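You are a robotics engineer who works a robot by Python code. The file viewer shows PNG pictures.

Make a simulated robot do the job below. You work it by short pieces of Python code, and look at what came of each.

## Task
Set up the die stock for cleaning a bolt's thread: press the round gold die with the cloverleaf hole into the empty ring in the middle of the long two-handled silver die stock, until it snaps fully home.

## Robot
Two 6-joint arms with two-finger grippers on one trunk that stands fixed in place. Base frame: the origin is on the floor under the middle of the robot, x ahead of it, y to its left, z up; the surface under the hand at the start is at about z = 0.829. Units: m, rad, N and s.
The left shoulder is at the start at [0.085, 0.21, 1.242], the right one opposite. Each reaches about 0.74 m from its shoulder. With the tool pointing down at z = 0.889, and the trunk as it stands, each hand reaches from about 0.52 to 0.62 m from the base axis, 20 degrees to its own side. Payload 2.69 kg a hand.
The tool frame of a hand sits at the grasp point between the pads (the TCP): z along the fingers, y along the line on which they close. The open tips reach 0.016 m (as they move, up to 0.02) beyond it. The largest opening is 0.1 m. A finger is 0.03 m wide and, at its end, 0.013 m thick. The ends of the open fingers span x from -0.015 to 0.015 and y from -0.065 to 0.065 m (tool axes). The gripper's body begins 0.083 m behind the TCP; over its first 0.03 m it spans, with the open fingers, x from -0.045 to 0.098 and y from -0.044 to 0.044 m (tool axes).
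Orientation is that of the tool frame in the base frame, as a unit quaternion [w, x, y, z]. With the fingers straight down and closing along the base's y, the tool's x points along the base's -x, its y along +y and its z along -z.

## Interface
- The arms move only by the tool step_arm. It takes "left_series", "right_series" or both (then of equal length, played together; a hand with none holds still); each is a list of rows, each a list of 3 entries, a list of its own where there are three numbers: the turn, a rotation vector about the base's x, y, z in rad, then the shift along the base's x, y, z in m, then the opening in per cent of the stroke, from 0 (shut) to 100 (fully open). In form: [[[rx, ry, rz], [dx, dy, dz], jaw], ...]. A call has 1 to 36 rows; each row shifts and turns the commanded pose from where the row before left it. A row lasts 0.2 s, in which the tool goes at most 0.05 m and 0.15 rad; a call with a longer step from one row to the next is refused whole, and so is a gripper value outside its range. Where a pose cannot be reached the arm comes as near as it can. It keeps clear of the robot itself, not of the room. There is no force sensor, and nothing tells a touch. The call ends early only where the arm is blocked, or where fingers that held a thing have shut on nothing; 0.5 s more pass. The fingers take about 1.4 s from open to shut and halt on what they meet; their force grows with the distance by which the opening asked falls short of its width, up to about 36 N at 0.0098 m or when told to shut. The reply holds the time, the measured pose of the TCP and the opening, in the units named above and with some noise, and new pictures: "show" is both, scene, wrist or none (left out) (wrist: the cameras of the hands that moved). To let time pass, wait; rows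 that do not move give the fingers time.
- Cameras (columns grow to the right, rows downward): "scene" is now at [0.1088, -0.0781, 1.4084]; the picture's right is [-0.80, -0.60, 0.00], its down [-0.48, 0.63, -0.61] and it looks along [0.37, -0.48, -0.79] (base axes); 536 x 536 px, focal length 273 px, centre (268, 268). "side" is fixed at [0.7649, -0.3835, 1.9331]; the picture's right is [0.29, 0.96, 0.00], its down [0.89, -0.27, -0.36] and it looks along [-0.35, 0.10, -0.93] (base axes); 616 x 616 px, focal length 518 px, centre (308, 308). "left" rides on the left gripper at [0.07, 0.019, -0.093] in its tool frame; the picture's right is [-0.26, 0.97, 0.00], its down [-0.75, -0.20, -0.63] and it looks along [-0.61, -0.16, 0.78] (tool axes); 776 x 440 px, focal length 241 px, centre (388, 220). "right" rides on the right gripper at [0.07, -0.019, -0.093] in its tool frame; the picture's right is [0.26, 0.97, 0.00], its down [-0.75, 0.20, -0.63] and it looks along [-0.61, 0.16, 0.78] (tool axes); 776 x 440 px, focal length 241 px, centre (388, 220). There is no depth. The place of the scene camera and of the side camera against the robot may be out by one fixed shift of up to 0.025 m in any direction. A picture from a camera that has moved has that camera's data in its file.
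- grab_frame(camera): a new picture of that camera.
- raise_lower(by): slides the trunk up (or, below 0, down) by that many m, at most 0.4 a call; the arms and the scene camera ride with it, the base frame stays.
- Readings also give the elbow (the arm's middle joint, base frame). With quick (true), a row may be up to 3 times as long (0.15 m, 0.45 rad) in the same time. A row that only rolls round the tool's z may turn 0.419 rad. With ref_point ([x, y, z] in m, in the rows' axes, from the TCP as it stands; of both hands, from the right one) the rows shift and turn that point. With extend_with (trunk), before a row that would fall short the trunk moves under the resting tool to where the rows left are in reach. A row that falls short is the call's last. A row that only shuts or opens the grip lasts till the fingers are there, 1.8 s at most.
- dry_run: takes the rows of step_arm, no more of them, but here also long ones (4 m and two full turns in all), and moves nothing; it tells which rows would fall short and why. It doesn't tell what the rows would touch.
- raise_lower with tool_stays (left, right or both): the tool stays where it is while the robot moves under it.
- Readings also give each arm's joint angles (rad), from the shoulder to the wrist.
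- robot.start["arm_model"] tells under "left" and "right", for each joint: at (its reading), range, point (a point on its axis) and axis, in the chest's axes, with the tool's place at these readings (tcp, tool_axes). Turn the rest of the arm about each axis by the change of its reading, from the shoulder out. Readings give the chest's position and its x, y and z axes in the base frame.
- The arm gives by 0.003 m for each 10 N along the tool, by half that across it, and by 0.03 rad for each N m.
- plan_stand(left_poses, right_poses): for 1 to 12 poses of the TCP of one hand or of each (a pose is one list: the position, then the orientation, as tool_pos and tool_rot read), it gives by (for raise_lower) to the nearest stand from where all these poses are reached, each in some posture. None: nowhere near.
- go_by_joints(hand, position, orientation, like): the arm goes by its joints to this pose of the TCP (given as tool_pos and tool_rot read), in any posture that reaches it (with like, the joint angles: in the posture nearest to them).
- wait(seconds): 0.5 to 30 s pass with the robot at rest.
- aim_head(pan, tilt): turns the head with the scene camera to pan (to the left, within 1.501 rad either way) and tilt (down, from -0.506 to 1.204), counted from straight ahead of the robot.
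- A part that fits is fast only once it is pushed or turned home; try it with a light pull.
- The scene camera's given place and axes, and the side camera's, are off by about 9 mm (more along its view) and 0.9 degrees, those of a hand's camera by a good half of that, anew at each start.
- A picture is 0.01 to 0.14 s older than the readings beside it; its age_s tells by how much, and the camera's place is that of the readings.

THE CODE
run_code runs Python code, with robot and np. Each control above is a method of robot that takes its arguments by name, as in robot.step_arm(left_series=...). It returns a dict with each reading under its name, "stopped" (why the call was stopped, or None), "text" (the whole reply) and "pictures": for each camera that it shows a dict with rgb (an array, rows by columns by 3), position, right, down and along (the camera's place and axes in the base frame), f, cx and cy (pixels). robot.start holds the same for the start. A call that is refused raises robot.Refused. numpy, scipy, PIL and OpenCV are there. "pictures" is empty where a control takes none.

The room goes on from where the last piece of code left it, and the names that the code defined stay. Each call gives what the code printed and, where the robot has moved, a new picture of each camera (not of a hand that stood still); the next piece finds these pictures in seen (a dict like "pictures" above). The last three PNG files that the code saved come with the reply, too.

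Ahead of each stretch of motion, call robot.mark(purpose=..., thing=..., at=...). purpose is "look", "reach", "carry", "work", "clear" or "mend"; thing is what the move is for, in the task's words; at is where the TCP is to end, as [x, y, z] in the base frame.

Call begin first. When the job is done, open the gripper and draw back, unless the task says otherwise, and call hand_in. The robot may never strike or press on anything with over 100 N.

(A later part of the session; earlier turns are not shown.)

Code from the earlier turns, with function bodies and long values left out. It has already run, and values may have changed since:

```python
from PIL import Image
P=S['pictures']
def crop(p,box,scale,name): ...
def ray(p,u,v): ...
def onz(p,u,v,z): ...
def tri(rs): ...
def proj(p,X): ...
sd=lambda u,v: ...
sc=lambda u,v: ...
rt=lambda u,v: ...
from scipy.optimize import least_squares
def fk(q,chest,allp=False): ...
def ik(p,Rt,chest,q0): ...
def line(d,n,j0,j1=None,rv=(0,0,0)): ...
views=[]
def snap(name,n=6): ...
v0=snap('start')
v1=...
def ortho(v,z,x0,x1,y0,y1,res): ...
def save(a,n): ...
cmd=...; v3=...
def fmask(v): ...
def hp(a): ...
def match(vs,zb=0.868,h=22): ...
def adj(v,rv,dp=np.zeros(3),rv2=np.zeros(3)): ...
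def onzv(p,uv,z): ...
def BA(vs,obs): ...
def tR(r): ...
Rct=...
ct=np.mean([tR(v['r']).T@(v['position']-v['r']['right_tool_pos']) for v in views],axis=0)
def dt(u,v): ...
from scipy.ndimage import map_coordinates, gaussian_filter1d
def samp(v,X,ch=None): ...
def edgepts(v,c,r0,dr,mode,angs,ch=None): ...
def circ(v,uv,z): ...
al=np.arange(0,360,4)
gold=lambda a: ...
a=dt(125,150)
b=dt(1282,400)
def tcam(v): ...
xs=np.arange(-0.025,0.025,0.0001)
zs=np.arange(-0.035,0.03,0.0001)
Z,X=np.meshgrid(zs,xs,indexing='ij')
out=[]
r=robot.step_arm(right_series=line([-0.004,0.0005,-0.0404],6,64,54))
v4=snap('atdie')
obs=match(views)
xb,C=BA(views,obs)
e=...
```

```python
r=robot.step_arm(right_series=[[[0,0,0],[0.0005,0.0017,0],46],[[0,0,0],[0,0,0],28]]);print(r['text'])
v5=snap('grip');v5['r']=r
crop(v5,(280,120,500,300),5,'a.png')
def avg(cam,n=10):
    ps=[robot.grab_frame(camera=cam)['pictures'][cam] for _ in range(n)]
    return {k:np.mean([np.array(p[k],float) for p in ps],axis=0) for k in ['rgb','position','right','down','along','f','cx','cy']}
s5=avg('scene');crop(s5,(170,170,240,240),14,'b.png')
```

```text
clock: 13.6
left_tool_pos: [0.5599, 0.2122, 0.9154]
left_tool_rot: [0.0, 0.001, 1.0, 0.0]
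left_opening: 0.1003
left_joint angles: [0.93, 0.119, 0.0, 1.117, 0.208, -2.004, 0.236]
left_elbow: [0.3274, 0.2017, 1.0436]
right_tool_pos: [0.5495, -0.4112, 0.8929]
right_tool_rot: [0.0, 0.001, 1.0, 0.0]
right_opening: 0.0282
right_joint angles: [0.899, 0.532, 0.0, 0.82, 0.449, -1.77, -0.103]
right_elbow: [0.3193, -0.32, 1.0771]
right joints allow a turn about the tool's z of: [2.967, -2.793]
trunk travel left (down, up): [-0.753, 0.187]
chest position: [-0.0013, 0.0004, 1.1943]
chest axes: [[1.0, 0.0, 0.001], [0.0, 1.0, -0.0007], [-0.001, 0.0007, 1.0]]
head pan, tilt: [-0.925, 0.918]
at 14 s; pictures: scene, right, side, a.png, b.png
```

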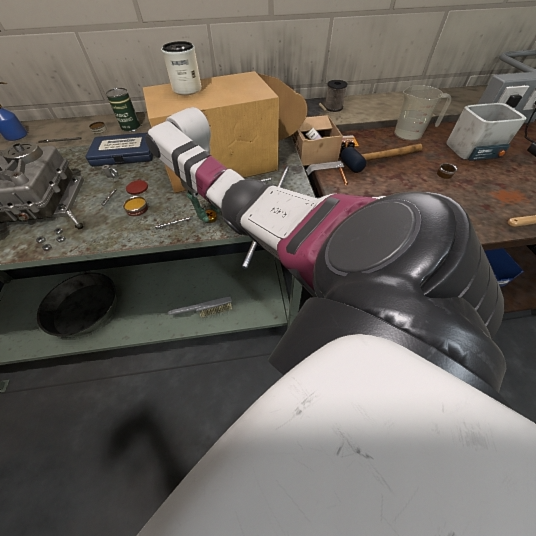

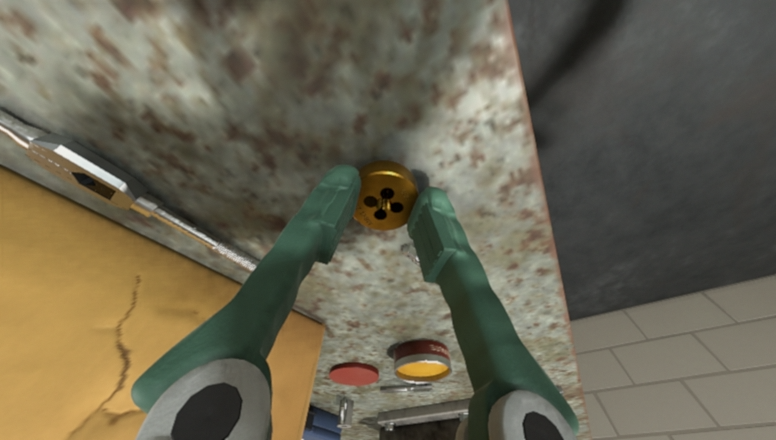

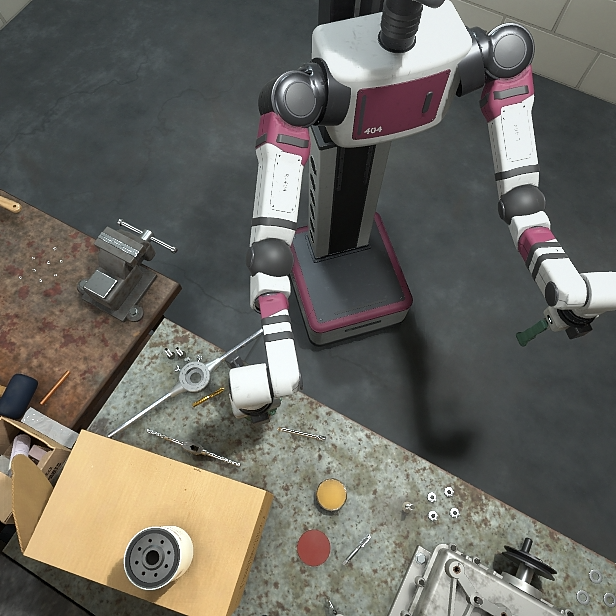

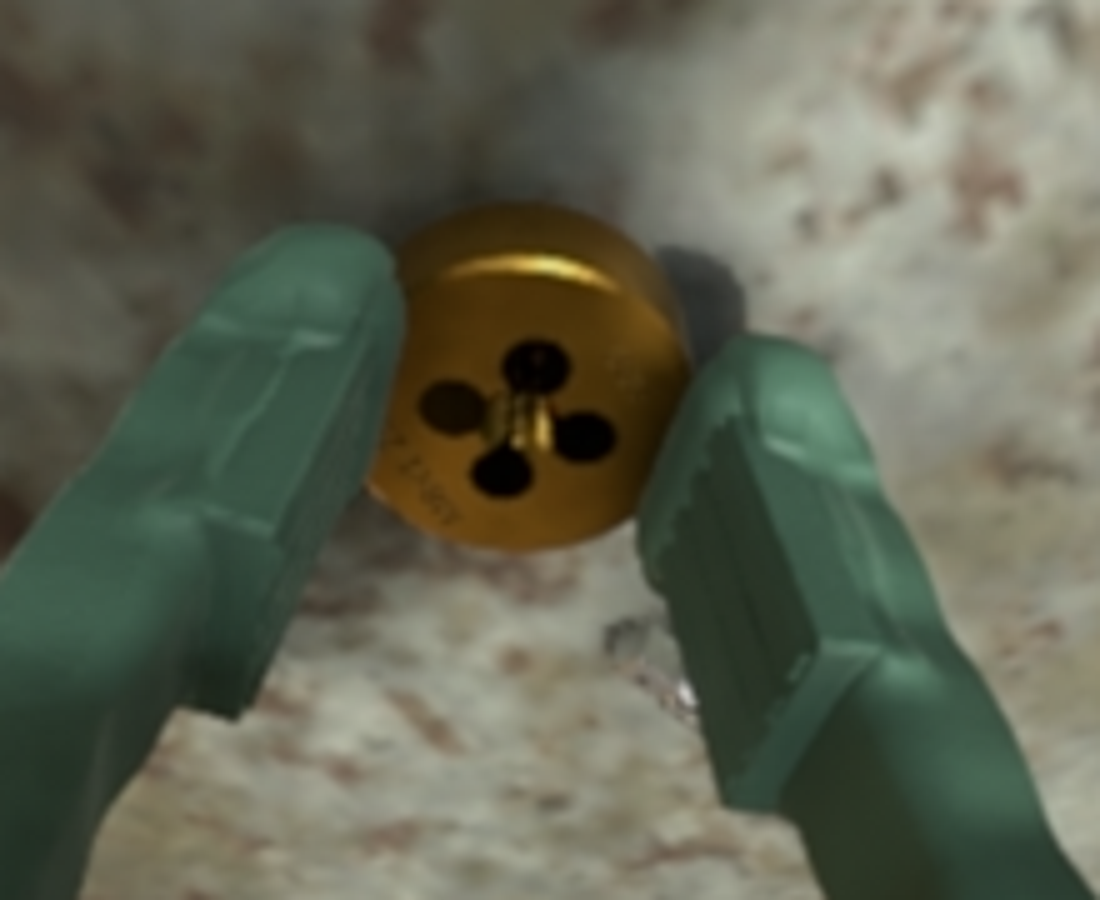

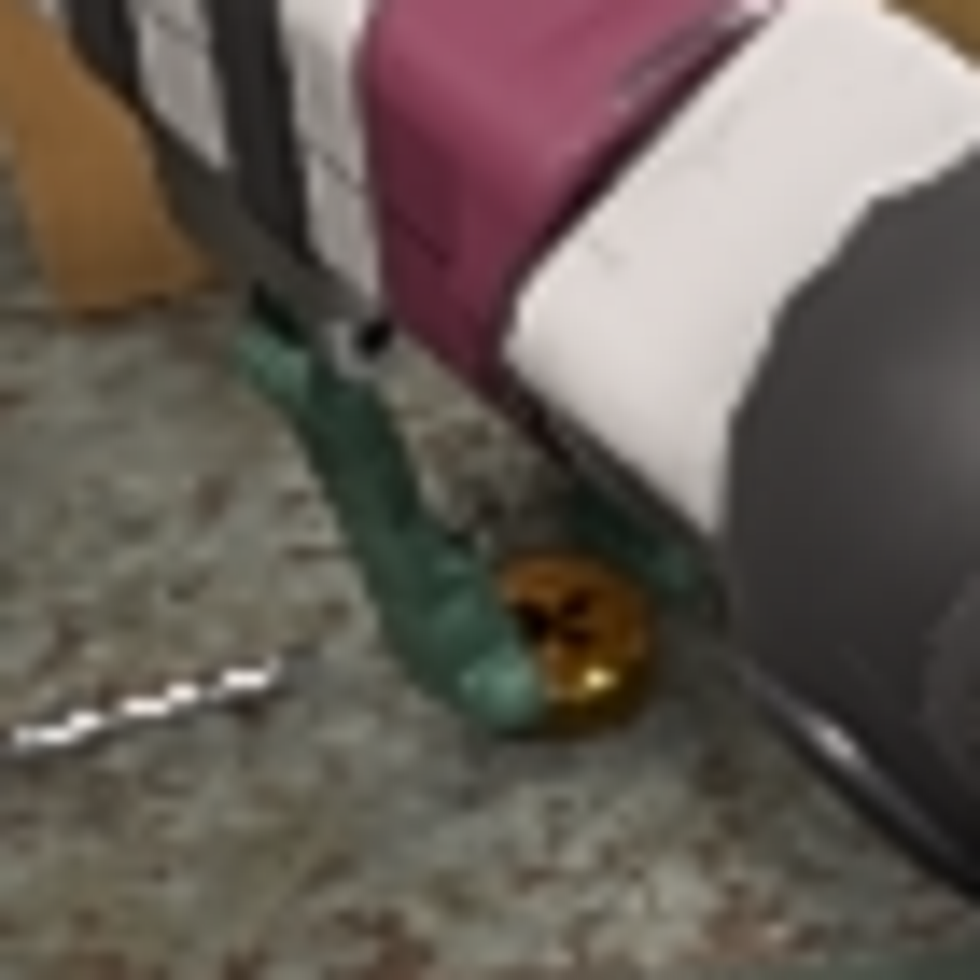

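```python
obs=match(views);xb,C=BA(views,obs)
for i in (3,4,5): print(i,C[i]['position'].round(4),views[i]['r']['right_tool_pos'])
def holes(v,c,z):
    o=ortho(v,z,c[0]-0.02,c[0]+0.02,c[1]-0.02,c[1]+0.02,0.0001);return o[:400,:400]
save(np.hstack([holes(C[i],(0.5475,-0.4113),0.881) for i in (3,4,5)])*1.3,'b.png')
ct2=np.array([0.0655,-0.016,-0.086])
ys=np.arange(-0.05,0.05,0.0001);zs=np.arange(-0.02,0.03,0.0001)
Z,Y=np.meshgrid(zs,ys,indexing='ij');out=[]
for v in (v4,v5):
    g=samp({**tcam(v),'position':ct2},np.dstack([0*Y+0.011,Y,Z]),lambda a:a[...,1])
    g=np.clip((g-15)*1.9,0,255);g=np.dstack([g]*3)
    for z in (-0.01,0,0.01,0.02): g[int(round((z+0.02)/0.0001)),::4]=[255,0,0]
    op=v['r']['right_opening']
    for y in (-op/2,0,op/2): g[::4,int(round((y+0.05)/0.0001))]=[255,0,0]
    out.append(g)
save(np.vstack(out),'a.png')
```

```text
z 0.8682970584838885 0.0005824796980404954 rot [-0.0038  0.0046  0.0086] [0.001  0.001  0.0035] rms 2.0037282824174514
[[ 0.0027  0.0014 -0.0027  0.001  -0.0006  0.0006]
 [ 0.0001 -0.0001 -0.0009  0.0004  0.0005  0.0007]
 [ 0.0001  0.0002  0.0001 -0.0012 -0.0009  0.0003]
 [ 0.0001 -0.0004  0.0002 -0.0008 -0.0003 -0.0006]
 [-0.0011 -0.0015  0.0003  0.0001  0.0005 -0.0012]
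 [-0.0004  0.0002  0.0006  0.0003  0.0011  0.0002]]
3 [ 0.4807 -0.4298  1.024 ] [0.5518, -0.4128, 0.931]
4 [ 0.4762 -0.4309  0.9819] [0.5492, -0.4117, 0.8879]
5 [ 0.4758 -0.4293  0.9858] [0.5495, -0.4112, 0.8929]
at 14 s; pictures: b.png, a.png
```

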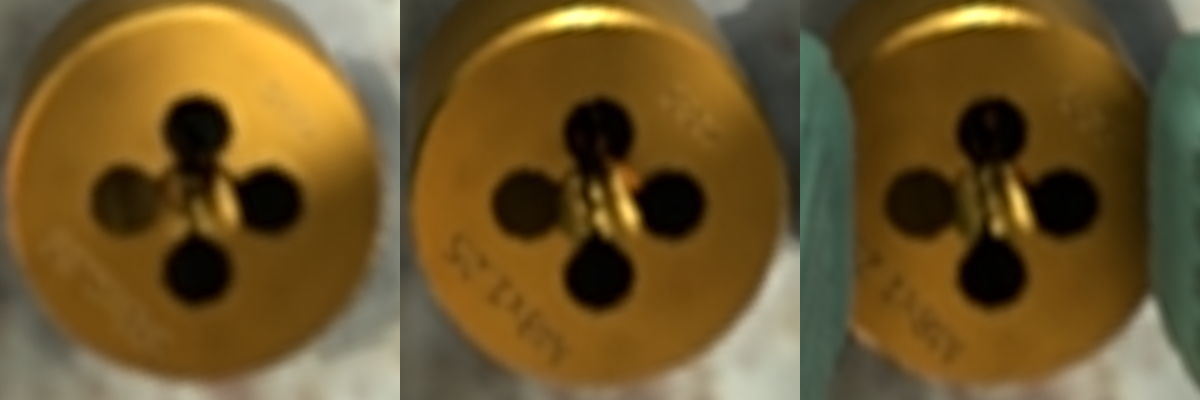

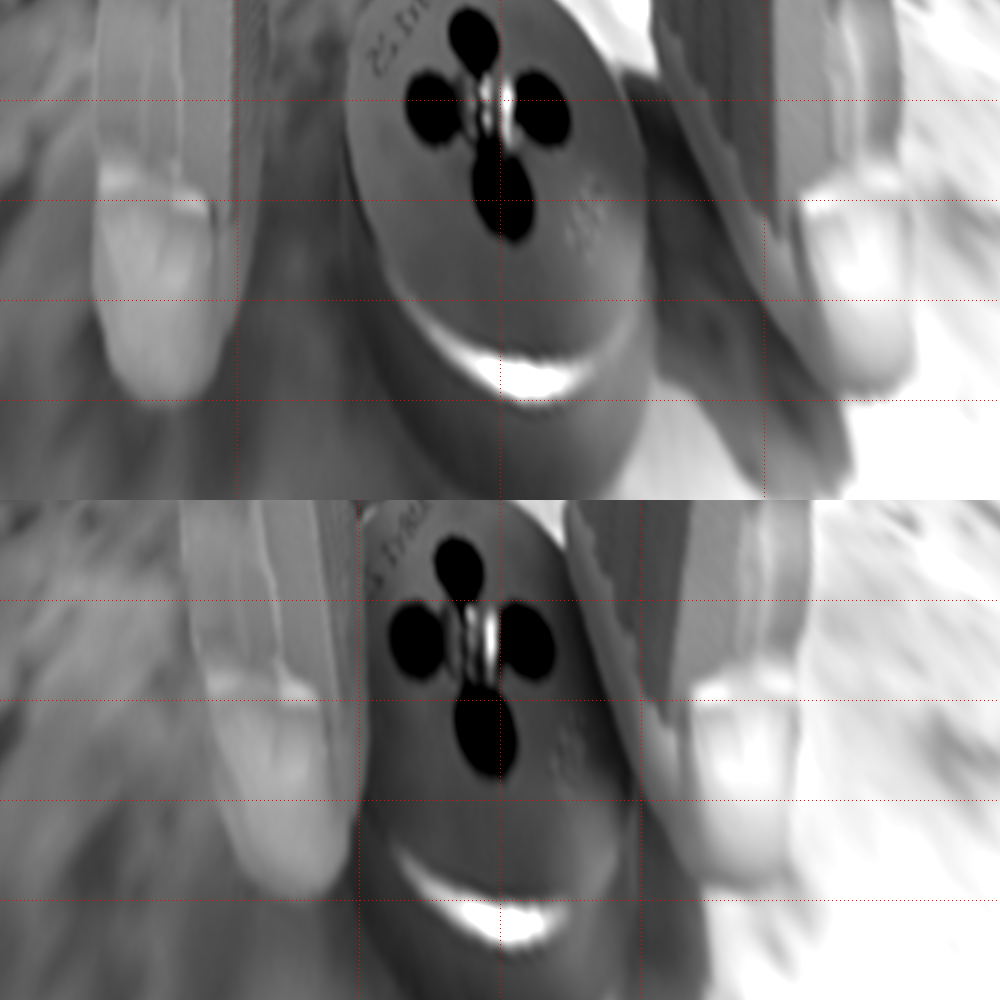

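```python
robot.mark(purpose='mend',thing='round gold die',at=[0.555,-0.410,0.883])
rows=[[[0,0,0],[0,0,0],48]]+line([0.0055,0.0007,-0.0058],2,48)+[[[0,0,0],[0,0,0],48],[[0,0,0],[0,0,0],30]]
r=robot.step_arm(right_series=rows);print(r['text'])
v6=snap('grip2',4);v6['r']=r
crop(v6,(280,120,500,300),5,'a.png')
s5=avg('scene',4);crop(s5,(170,170,240,240),14,'b.png')
```

```text
clock: 16.4
left_tool_pos: [0.5618, 0.2122, 0.9139]
left_tool_rot: [0.0, 0.001, 1.0, 0.001]
left_opening: 0.1003
left_joint angles: [0.932, 0.119, 0.0, 1.117, 0.208, -2.004, 0.236]
left_elbow: [0.3274, 0.2017, 1.0436]
right_tool_pos: [0.554, -0.4108, 0.883]
right_tool_rot: [0.0, 0.001, 1.0, 0.0]
right_opening: 0.0374
right_joint angles: [0.935, 0.517, 0.0, 0.717, 0.428, -1.705, -0.127]
right_elbow: [0.3273, -0.3124, 1.0828]
right joints allow a turn about the tool's z of: [3.142, -2.793]
trunk travel left (down, up): [-0.753, 0.187]
chest position: [0.0003, -0.0012, 1.1943]
chest axes: [[1.0, -0.0001, -0.0002], [0.0001, 1.0, 0.0001], [0.0002, -0.0001, 1.0]]
head pan, tilt: [-0.925, 0.918]
at 16 s; pictures: scene, right, side, a.png, b.png
```

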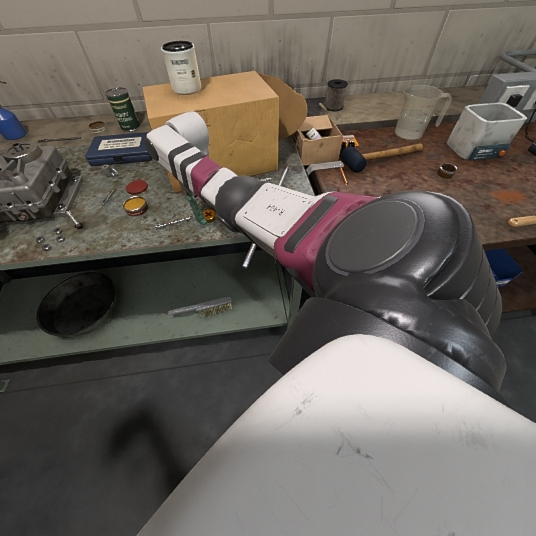

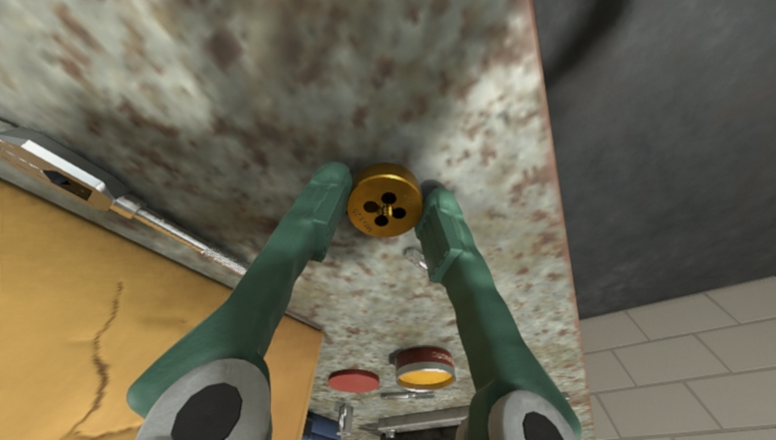

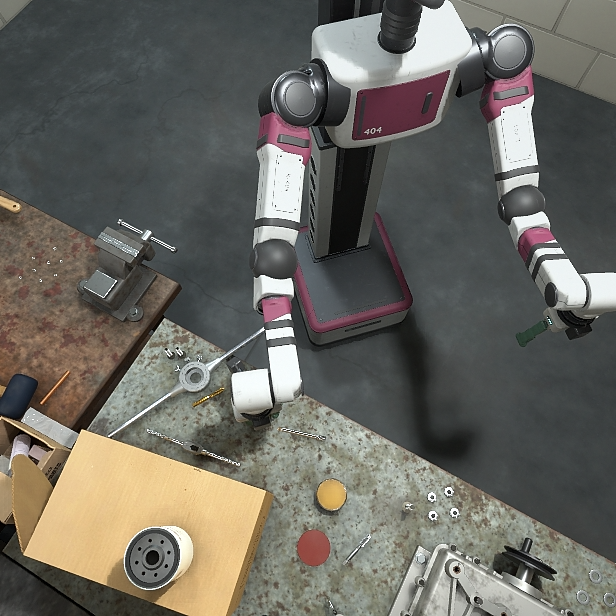

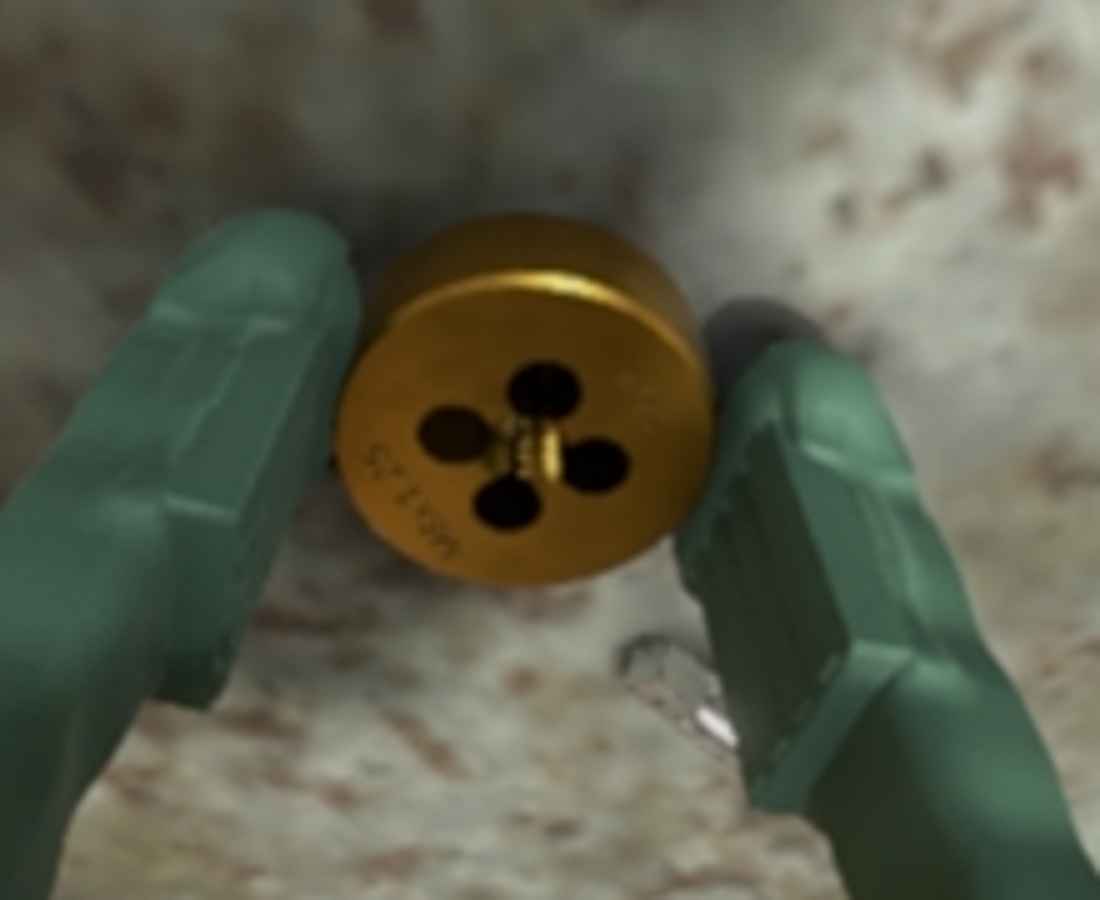

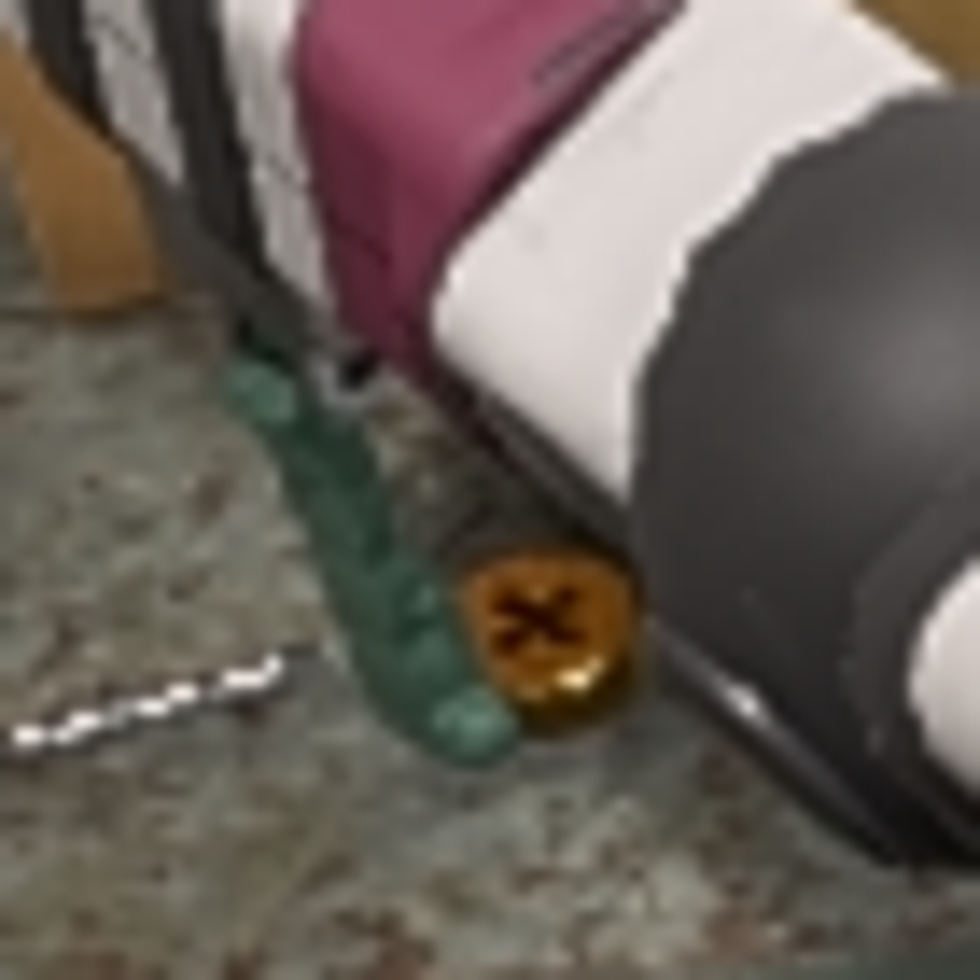

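```python
use=[0,1,2,3,6]
vs=[views[i] for i in use];obs=match(vs);xb,Cs=BA(vs,obs);CC=dict(zip(use,Cs))
def holepts(v,c,z):
    out=[]
    o=ortho(v,z,c[0]-0.02,c[0]+0.02,c[1]-0.02,c[1]+0.02,0.0001)[:400,:400,0]
    for a in (0,90,180,270):
        h=np.array([c[0]+0.0072*np.cos(np.radians(a)),c[1]+0.0072*np.sin(np.radians(a)),z])
        for dr in (0.0025,0.001):
            e=edgepts(v,h,0.0034,dr,'up',np.arange(a-125,a+126,10),lambda x:x[...,0]);f,_=circ(v,e,z);h[:2]=f[:2]
        out.append(h.copy())
    return np.array(out)
for i in (3,6):
    H=holepts(CC[i],(0.548,-0.411),0.881);print(i,H.mean(0).round(4),np.linalg.norm(H[0]-H[2]).round(5),np.linalg.norm(H[1]-H[3]).round(5),CC[i]['position'].round(4))
dieC=H.mean(0);Hpx6=proj(CC[6],H)
g=edgepts(CC[2],[0.435,-0.5273,0.885],0.026,0.002,'dark',al);ring=circ(CC[2],g,0.885)[0];print(ring)
D=np.array([ring[0]-dieC[0],ring[1]-dieC[1],0.028]);print(D)
n=12;t=np.linspace(0,1,n+1)
ss=lambda x:(lambda y:y*y*(3-2*y))(np.clip(x,0,1))
sxy=ss((t-0.12)/0.8);z=0.046*ss(t/0.42)-(0.046-D[2])*ss((t-0.6)/0.4)
Pth=np.c_[D[0]*sxy,D[1]*sxy,z]
rows=[[[0,0,0],[float(x) for x in d],30] for d in np.diff(Pth,axis=0)]
d=robot.dry_run(right_series=rows)['text'];print(d)
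if 'every row' in d and abs(D[0]+0.114)<0.005 and abs(D[1]+0.116)<0.005:
    robot.mark(purpose='carry',thing='round gold die into the ring of the die stock',at=[float(0.554+D[0]),float(-0.4108+D[1]),0.897])
    r=robot.step_arm(right_series=rows);print(r['text'])
    v7=snap('hover',4);v7['r']=r
    crop(v7,(280,90,500,270),5,'a.png')
```

```text
z 0.8669564370532203 0.0004965753802000803 rot [-0.0038  0.0047  0.0081] [0.001  0.0012 0.0022] rms 1.648734642025396
[[ 0.0004  0.0002 -0.0011  0.0004 -0.0006  0.0005]
 [-0.0002 -0.0002 -0.0005  0.0007  0.001   0.0007]
 [-0.0003  0.0001  0.0002 -0.0009 -0.0005  0.0003]
 [ 0.0006  0.0003  0.0001 -0.0002 -0.     -0.0004]
 [-0.0002 -0.0005  0.0012 -0.0002  0.0003 -0.0009]]
3 [ 0.5479 -0.4109  0.881 ] 0.01411 0.01429 [ 0.4812 -0.4291  1.0239]
6 [ 0.5506 -0.4111  0.881 ] 0.01415 0.01429 [ 0.4823 -0.4281  0.9765]
[ 0.43518056 -0.52697604  0.0260584 ]
[-0.11544842 -0.11586327  0.028     ]
every row is in reach
clock: 18.4
left_tool_pos: [0.5616, 0.2125, 0.9147]
left_tool_rot: [0.0, 0.0, 1.0, 0.0]
left_opening: 0.1003
left_joint angles: [0.93, 0.119, 0.0, 1.117, 0.208, -2.004, 0.236]
left_elbow: [0.3274, 0.2017, 1.0436]
right_tool_pos: [0.4845, -0.4797, 0.9299]
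right_tool_rot: [0.0, 0.001, 1.0, 0.001]
right_opening: 0.0301
right_joint angles: [0.675, 0.787, 0.0, 1.215, 0.721, -1.957, -0.056]
right_elbow: [0.2629, -0.393, 1.0627]
right joints allow a turn about the tool's z of: [2.967, -2.793]
trunk travel left (down, up): [-0.752, 0.188]
chest position: [0.001, 0.0003, 1.1936]
chest axes: [[1.0, -0.0002, -0.0007], [0.0002, 1.0, -0.0004], [0.0007, 0.0004, 1.0]]
head pan, tilt: [-0.925, 0.918]
stopped in row 8 (right hand): the held thing left the tool; the commanded pose is now the measured one
at 18 s; pictures: scene, right, side, a.png
```

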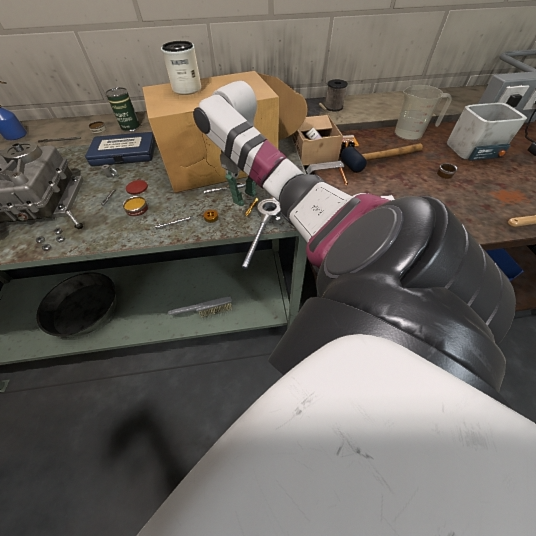

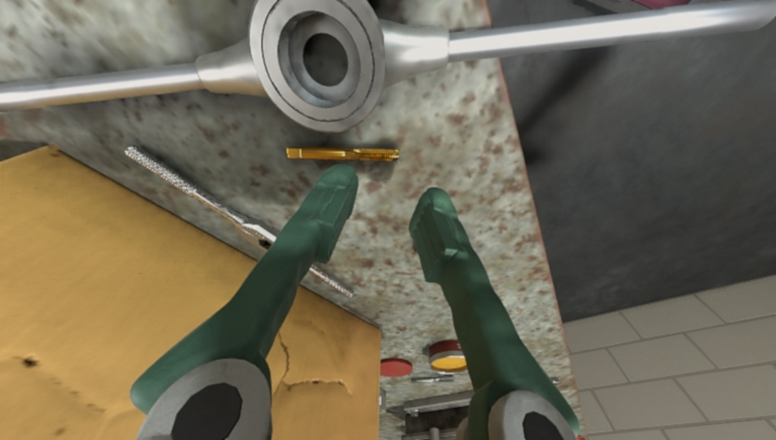

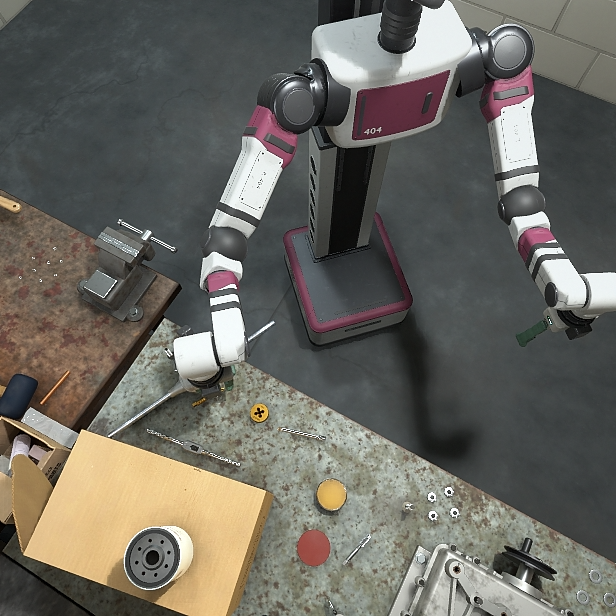

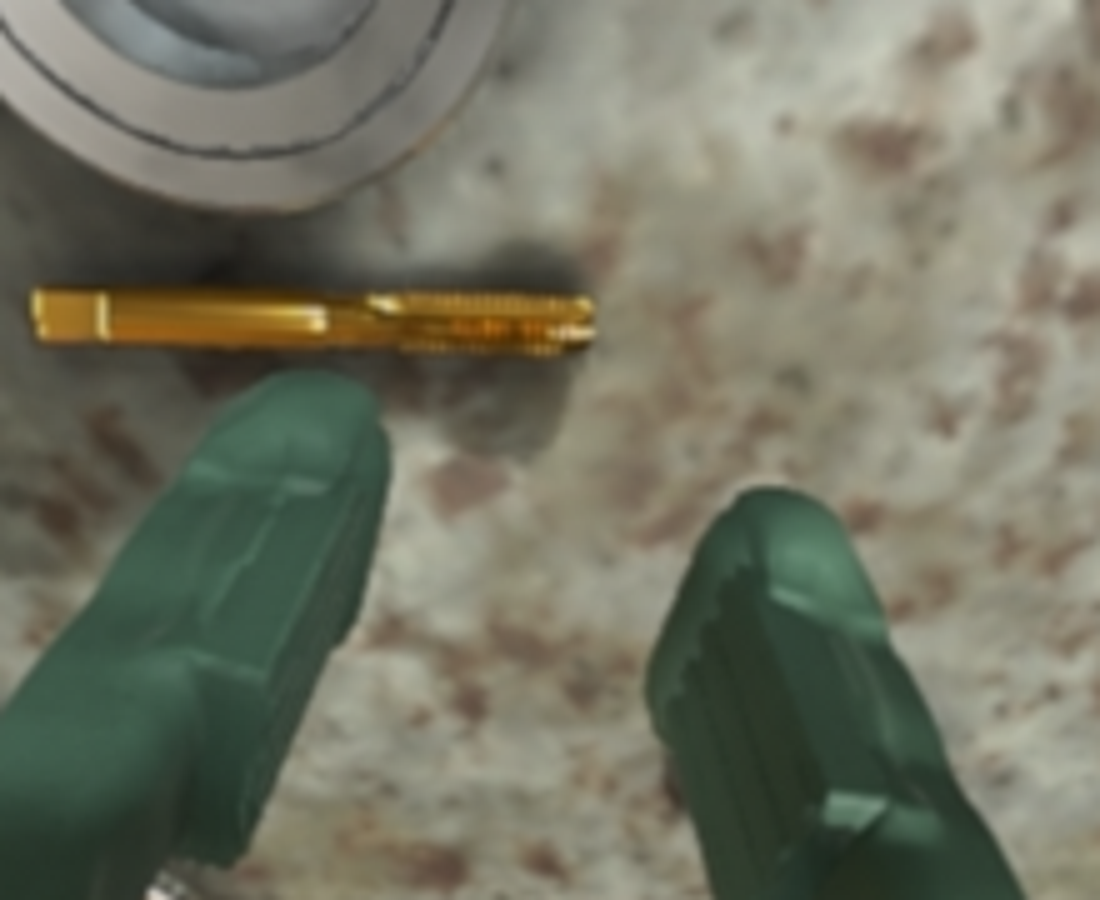

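```python
use=[1,2,3,4,5,6,7]
vs=[views[i] for i in use];obs=match(vs);xb,Cs=BA(vs,obs);CC=dict(zip(use,Cs));zb=xb[0]
out=[]
for i in (5,4,6):
    c=CC[i]['position'];print(i,c.round(4),'height',(c[2]-zb).round(4))
    o=ortho(CC[i],zb,c[0]+0.03,c[0]+0.11,c[1]+0.02,c[1]+0.085,0.00013)[:600,:490]*1.25
    for k in range(0,8): o[int(k*0.01/0.00013),::4]=[255,0,0]
    for k in range(0,7): o[::4,int(k*0.01/0.00013)]=[255,0,0]
    out.append(o)
save(np.hstack(out),'a.png')
out=[]
for i in (3,7):
    c=CC[i]['position'];print(i,c.round(4),'height',(c[2]-zb).round(4))
    o=ortho(CC[i],zb,c[0],c[0]+0.12,c[1]-0.04,c[1]+0.10,0.0002)[:600,:700]*1.25
    o[::50,::4]=[255,0,0];o[::4,::50]=[255,0,0];out.append(o)
save(np.hstack(out),'b.png')
sd7=avg('side');sd0=P['side']
A=[np.array(Image.fromarray(v['rgb'].astype(np.uint8)).crop((236,390,286,440)).resize((600,600),Image.BICUBIC)) for v in (sd0,sd7)];save(np.hstack(A),'c.png')
def goldc(v,box):
    a=v['rgb'][box[1]:box[3],box[0]:box[2]].astype(float);w=np.clip((a[...,0]-a[...,2]-40)/80,0,1)
    from scipy.ndimage import binary_fill_holes,binary_erosion
    w=np.maximum(w,binary_erosion(binary_fill_holes(w>0.5)))
    I,J=np.indices(w.shape);return box[0]+0.5+(J*w).sum()/w.sum(),box[1]+0.5+(I*w).sum()/w.sum()
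g0=goldc(sd0,(246,399,275,427));g7=goldc(sd7,(246,399,275,427));print(g0,g7,onz(sd7,*g7,0.88)-onz(sd0,*g0,0.88))
print(holepts(CC[3],(0.548,-0.411),zb+0.014).mean(0))
```

```text
z 1.0101998368362324 0.0016253114056362253 rot [-0.0061  0.0022 -0.0001] [0.0038 0.0039 0.008 ] rms 6.302860418500761
[[ 0.0943  0.0987 -0.0552  0.0002  0.0003  0.0001]
 [ 0.0942  0.0988 -0.0183 -0.0002 -0.      0.0001]
 [-0.004  -0.0005 -0.001  -0.0003 -0.0002  0.0002]
 [-0.0011 -0.0006  0.0377  0.0002  0.0004 -0.0007]
 [-0.0001 -0.0003  0.0345 -0.0002 -0.0002  0.0004]
 [-0.0059 -0.0022  0.0437 -0.     -0.0001 -0.0002]
 [ 0.0575  0.0636 -0.      0.0001 -0.0002  0.0001]]
5 [ 0.4761 -0.4298  1.0197] height 0.0095
4 [ 0.4762 -0.43    1.0193] height 0.0092
6 [ 0.4766 -0.4298  1.019 ] height 0.0088
3 [ 0.4766 -0.4299  1.0228] height 0.0126
7 [ 0.471  -0.4354  1.0227] height 0.0125
(np.float64(261.4835986955688), np.float64(413.12061193170916)) (np.float64(259.4240638973933), np.float64(412.8350170463874)) [-0.00174492 -0.00384694  0.        ]
[ 0.54906911 -0.4107111   1.02419984]
at 18 s; pictures: a.png, b.png, c.png
```

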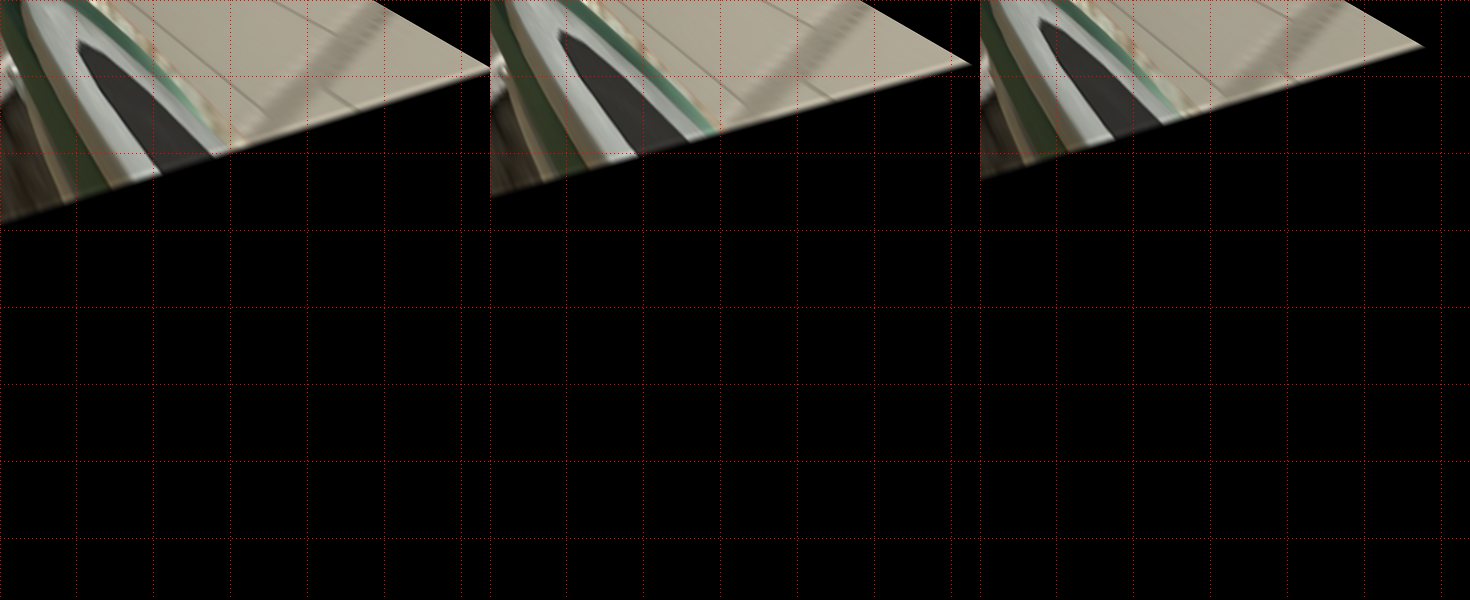

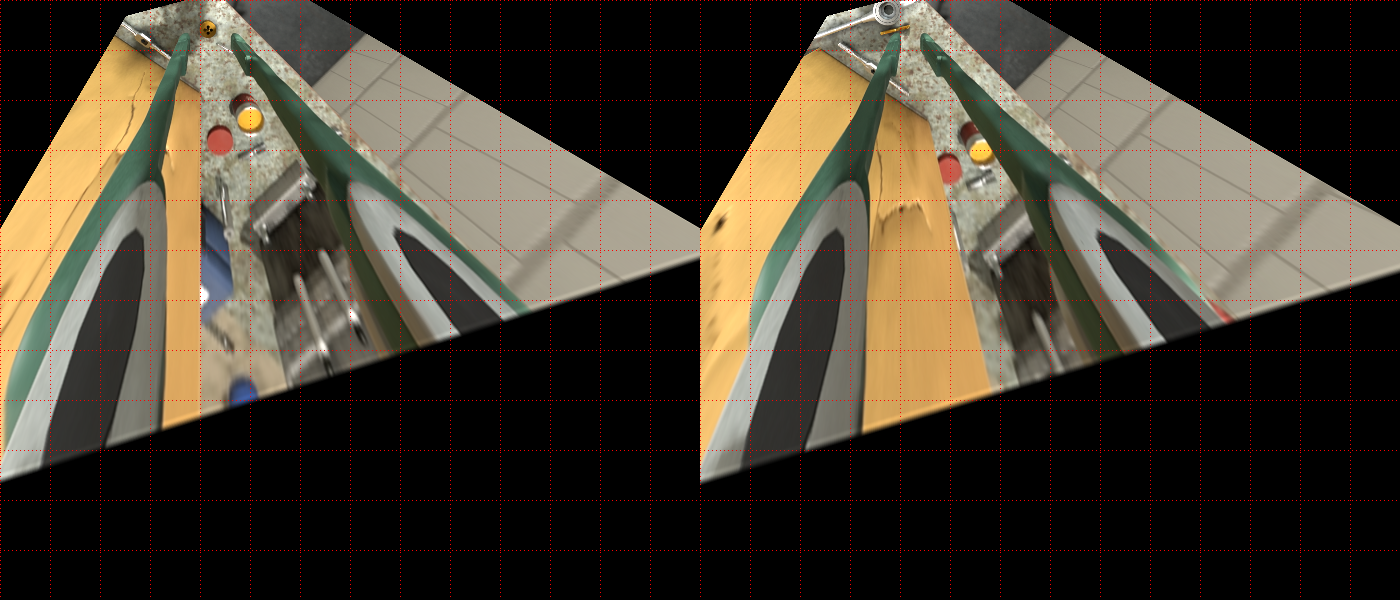

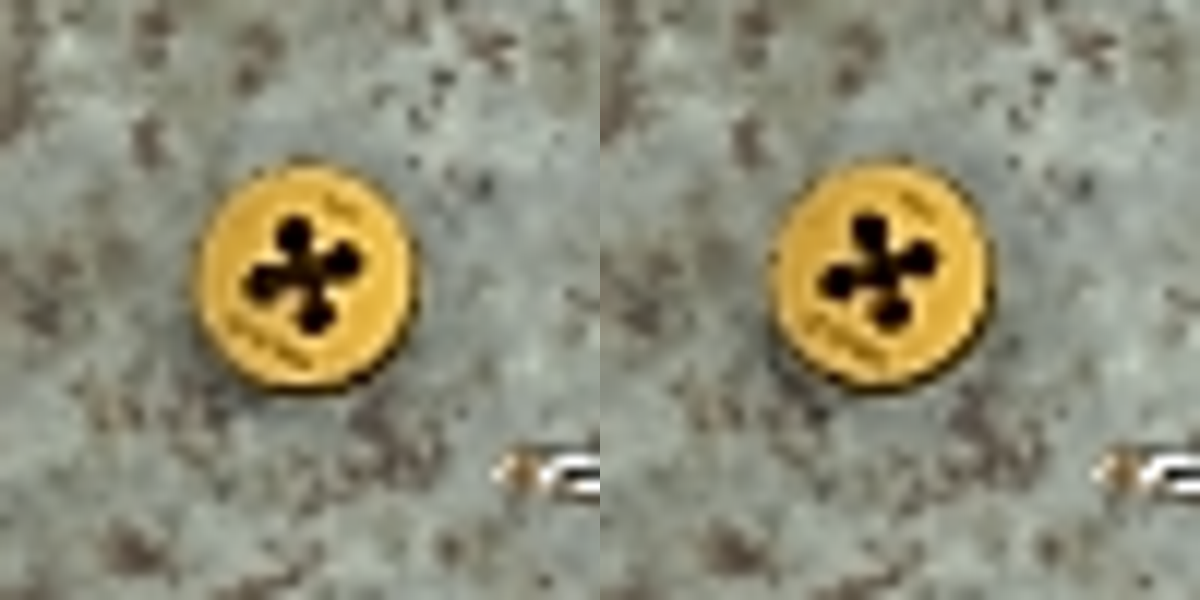

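```python
def BA(vs,obs):
    n=len(vs)
    prs=[(a,b,obs[(obs[:,0]==a)&(obs[:,1]==b)]) for a in range(n) for b in range(a+1,n)];prs=[p for p in prs if len(p[2])>3]
    def cams(x): return [adj(v,x[1:4],x[4+6*i:7+6*i],x[7+6*i:10+6*i]) for i,v in enumerate(vs)]
    def f(x,raw=False):
        C=cams(x);out=[]
        for a,b,o in prs:
            if vs[a]['position'][2]<vs[b]['position'][2]: a,b,o=b,a,o[:,[1,0,4,5,2,3]]
            out.append((proj(C[a],onzv(C[b],o[:,4:6],x[0]))-o[:,2:4]).ravel())
        e=np.concatenate(out)
        if raw:return e
        e=e/0.4;e=np.sign(e)*np.sqrt(np.log1p(e*e))*0.6
        return np.concatenate([e,x[1:4]/0.008,(x[4:].reshape(n,6)/np.array([.0006]*3+[.0015]*3)).ravel()])
    s=least_squares(f,np.r_[0.867,-0.004,0.005,0.008,np.zeros(6*n)],x_scale=1e-3)
    sd_=np.sqrt(np.diag(np.linalg.inv(s.jac.T@s.jac)))
    print('z',s.x[0].round(4),sd_[0].round(4),'rot',s.x[1:4].round(4),sd_[1:4].round(4),'med px',np.median(abs(f(s.x,True))).round(3))
    print(s.x[4:].reshape(n,6).round(4))
    return s.x,cams(s.x)
obs=match(views);xb,CC=BA(views,obs);zb=xb[0]
out=[]
for i in (5,4,6):
    c=CC[i]['position'];print(i,c.round(4),'height',(c[2]-zb).round(4))
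    o=ortho(CC[i],zb,c[0]+0.03,c[0]+0.11,c[1]+0.02,c[1]+0.085,0.00013)[:600,:490]*1.25
    for k in range(0,8): o[int(k*0.01/0.00013),::4]=[255,0,0]
    for k in range(0,7): o[::4,int(k*0.01/0.00013)]=[255,0,0]
    out.append(o)
save(np.hstack(out),'a.png')
out=[]
for i in (3,7):
    c=CC[i]['position'];print(i,c.round(4),'height',(c[2]-zb).round(4))
    o=ortho(CC[i],zb,c[0],c[0]+0.12,c[1]-0.04,c[1]+0.10,0.0002)[:600,:700]*1.25
    o[::50,::4]=[255,0,0];o[::4,::50]=[255,0,0];out.append(o)
save(np.hstack(out),'b.png')
for i in (3,4,5,6):
  for h in (0.013,0.014,0.015):
    H=holepts(CC[i],(0.549,-0.411),zb+h);print(i,h,H.mean(0).round(4),np.linalg.norm(H[1]-H[3]).round(5))
```

```text
z 0.8668 0.0004 rot [-0.0037  0.0038  0.0088] [0.001  0.0013 0.0021] med px 0.057
[[ 0.     -0.0001 -0.0003 -0.0001  0.0002 -0.0001]
 [-0.0002 -0.0001 -0.0006  0.0001  0.0001  0.0006]
 [-0.0001 -0.      0.0001 -0.0012 -0.0008  0.0003]
 [ 0.0009  0.0004  0.0002 -0.0003 -0.0004 -0.0002]
 [-0.0003 -0.0008 -0.0002  0.0003  0.0003 -0.0005]
 [ 0.0004  0.001   0.0002  0.0005  0.0013  0.0004]
 [ 0.0002 -0.0004  0.0011 -0.0001  0.0001 -0.0006]
 [-0.0009  0.     -0.0005  0.0007 -0.0008  0.0004]]
5 [ 0.4766 -0.4285  0.9854] height 0.1186
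4 [ 0.477  -0.4302  0.9814] height 0.1146
6 [ 0.4827 -0.428   0.9764] height 0.1096
3 [ 0.4815 -0.429   1.024 ] height 0.1572
7 [ 0.4126 -0.499   1.0222] height 0.1554
3 0.013 [ 0.5491 -0.4106  0.8798] 0.01441
3 0.014 [ 0.5486 -0.4107  0.8808] 0.01433
3 0.015 [ 0.5482 -0.4108  0.8818] 0.01423
4 0.013 [ 0.5493 -0.4105  0.8798] 0.01444
4 0.014 [ 0.5486 -0.4107  0.8808] 0.01431
4 0.015 [ 0.5479 -0.4108  0.8818] 0.01416
5 0.013 [ 0.5493 -0.4111  0.8798] 0.01447
5 0.014 [ 0.5486 -0.4112  0.8808] 0.01433
5 0.015 [ 0.5479 -0.4114  0.8818] 0.01418
6 0.013 [ 0.5519 -0.4108  0.8798] 0.01449
6 0.014 [ 0.5513 -0.4109  0.8808] 0.01434
6 0.015 [ 0.5506 -0.4111  0.8818] 0.01419
at 18 s; pictures: a.png, b.png
```

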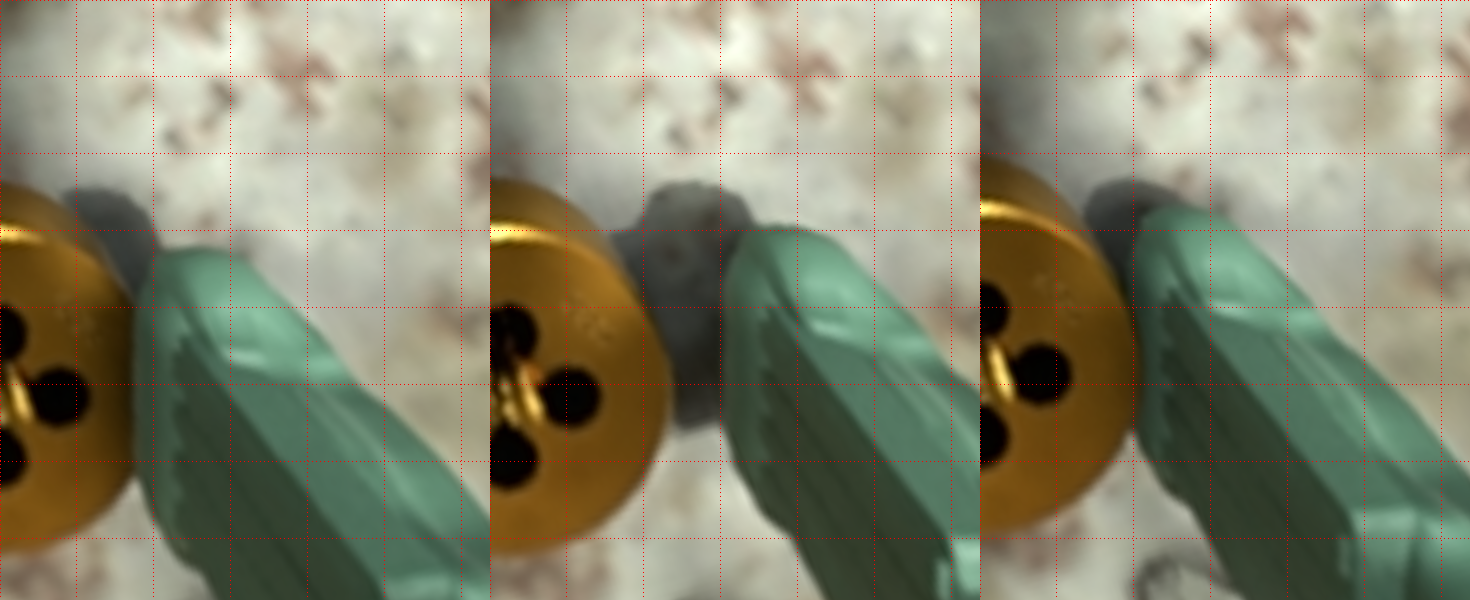

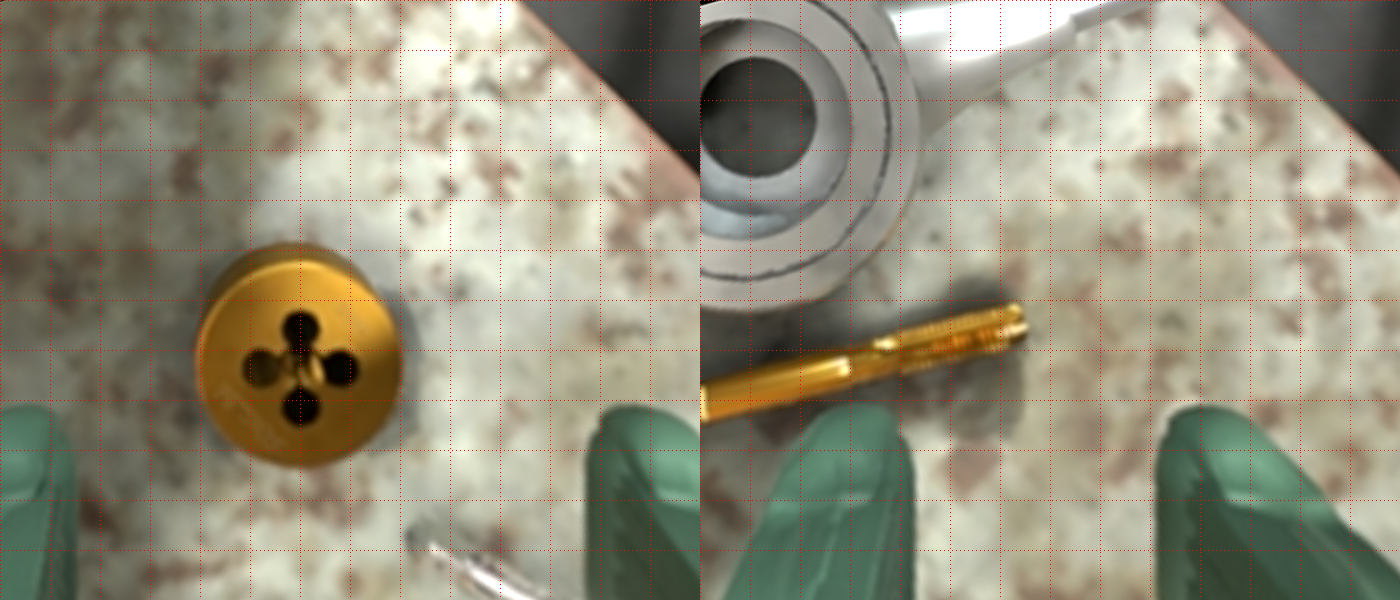

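```python
def rowsof(Pth,jaws): return [[[0,0,0],[float(x) for x in d],float(j)] for d,j in zip(np.diff(Pth,axis=0),jaws)]
REF=[CC[i] for i in (2,3,6,7)];rot=xb[1:4].copy()
def locate(v,refs=None):
    refs=refs or REF
    w=adj(v,rot);obs=match(refs+[w]);o=obs[obs[:,1]==len(refs)]
    X=np.array([onz(refs[int(a[0])],a[2],a[3],zb) for a in o])
    def f(x):
        e=(proj(adj(w,x[3:],x[:3]),X)-o[:,4:6]).ravel()/0.4
        return np.r_[np.sign(e)*np.sqrt(np.log1p(e*e))*0.6,x[:3]/0.0008,x[3:]/0.002]
    s=least_squares(f,np.zeros(6),x_scale=1e-3);c=adj(w,s.x[3:],s.x[:3])
    print(v['name'],len(o),'corr',s.x.round(4),'cam',c['position'].round(4),'h',(c['position'][2]-zb).round(4));return c
D=np.array([0.4779,-0.4316,0.9785])-CC[7]['position'];print(D)
n=10;t=np.linspace(0,1,n+1);sxy=ss(t/0.7)
rows=rowsof(np.c_[D[0]*sxy,D[1]*sxy,D[2]*ss((t-0.35)/0.65)],[38,46]+[54]*8)
d=robot.dry_run(right_series=rows)['text'];print(d)
if 'every row' in d:
    robot.mark(purpose='mend',thing='round gold die',at=[0.55,-0.413,0.882])
    r=robot.step_arm(right_series=rows);print(r['text'])
    v8=snap('atdie2',4);v8['r']=r;c8=locate(v8)
    H=holepts(c8,(0.5469,-0.4145),zb+0.014);print(H.mean(0),H.mean(0)-c8['position'])
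    crop(v8,(280,120,500,300),5,'a.png')
```

```text
[ 0.06534102  0.06737175 -0.04370887]
every row is in reach
clock: 20.7
left_tool_pos: [0.5614, 0.212, 0.915]
left_tool_rot: [0.0, 0.001, 1.0, 0.0]
left_opening: 0.1003
left_joint angles: [0.93, 0.119, 0.0, 1.117, 0.208, -2.004, 0.236]
left_elbow: [0.3274, 0.2017, 1.0436]
right_tool_pos: [0.5496, -0.4127, 0.8862]
right_tool_rot: [0.0, 0.0, 1.0, 0.002]
right_opening: 0.0542
right_joint angles: [0.909, 0.531, 0.0, 0.775, 0.445, -1.738, -0.12]
right_elbow: [0.3207, -0.3147, 1.0778]
right joints allow a turn about the tool's z of: [2.967, -2.793]
trunk travel left (down, up): [-0.752, 0.188]
chest position: [0.0005, -0.0001, 1.1936]
chest axes: [[1.0, -0.0001, -0.0003], [0.0001, 1.0, 0.0], [0.0003, 0.0, 1.0]]
head pan, tilt: [-0.925, 0.918]
atdie2 511 corr [-0.0003  0.0012  0.0013  0.0017  0.0019  0.0008] cam [ 0.4785 -0.4314  0.9799] h 0.1131
[ 0.5468461  -0.41462264  0.88077743] [ 0.06833684  0.01680802 -0.09907842]
at 21 s; pictures: scene, right, side, a.png
```

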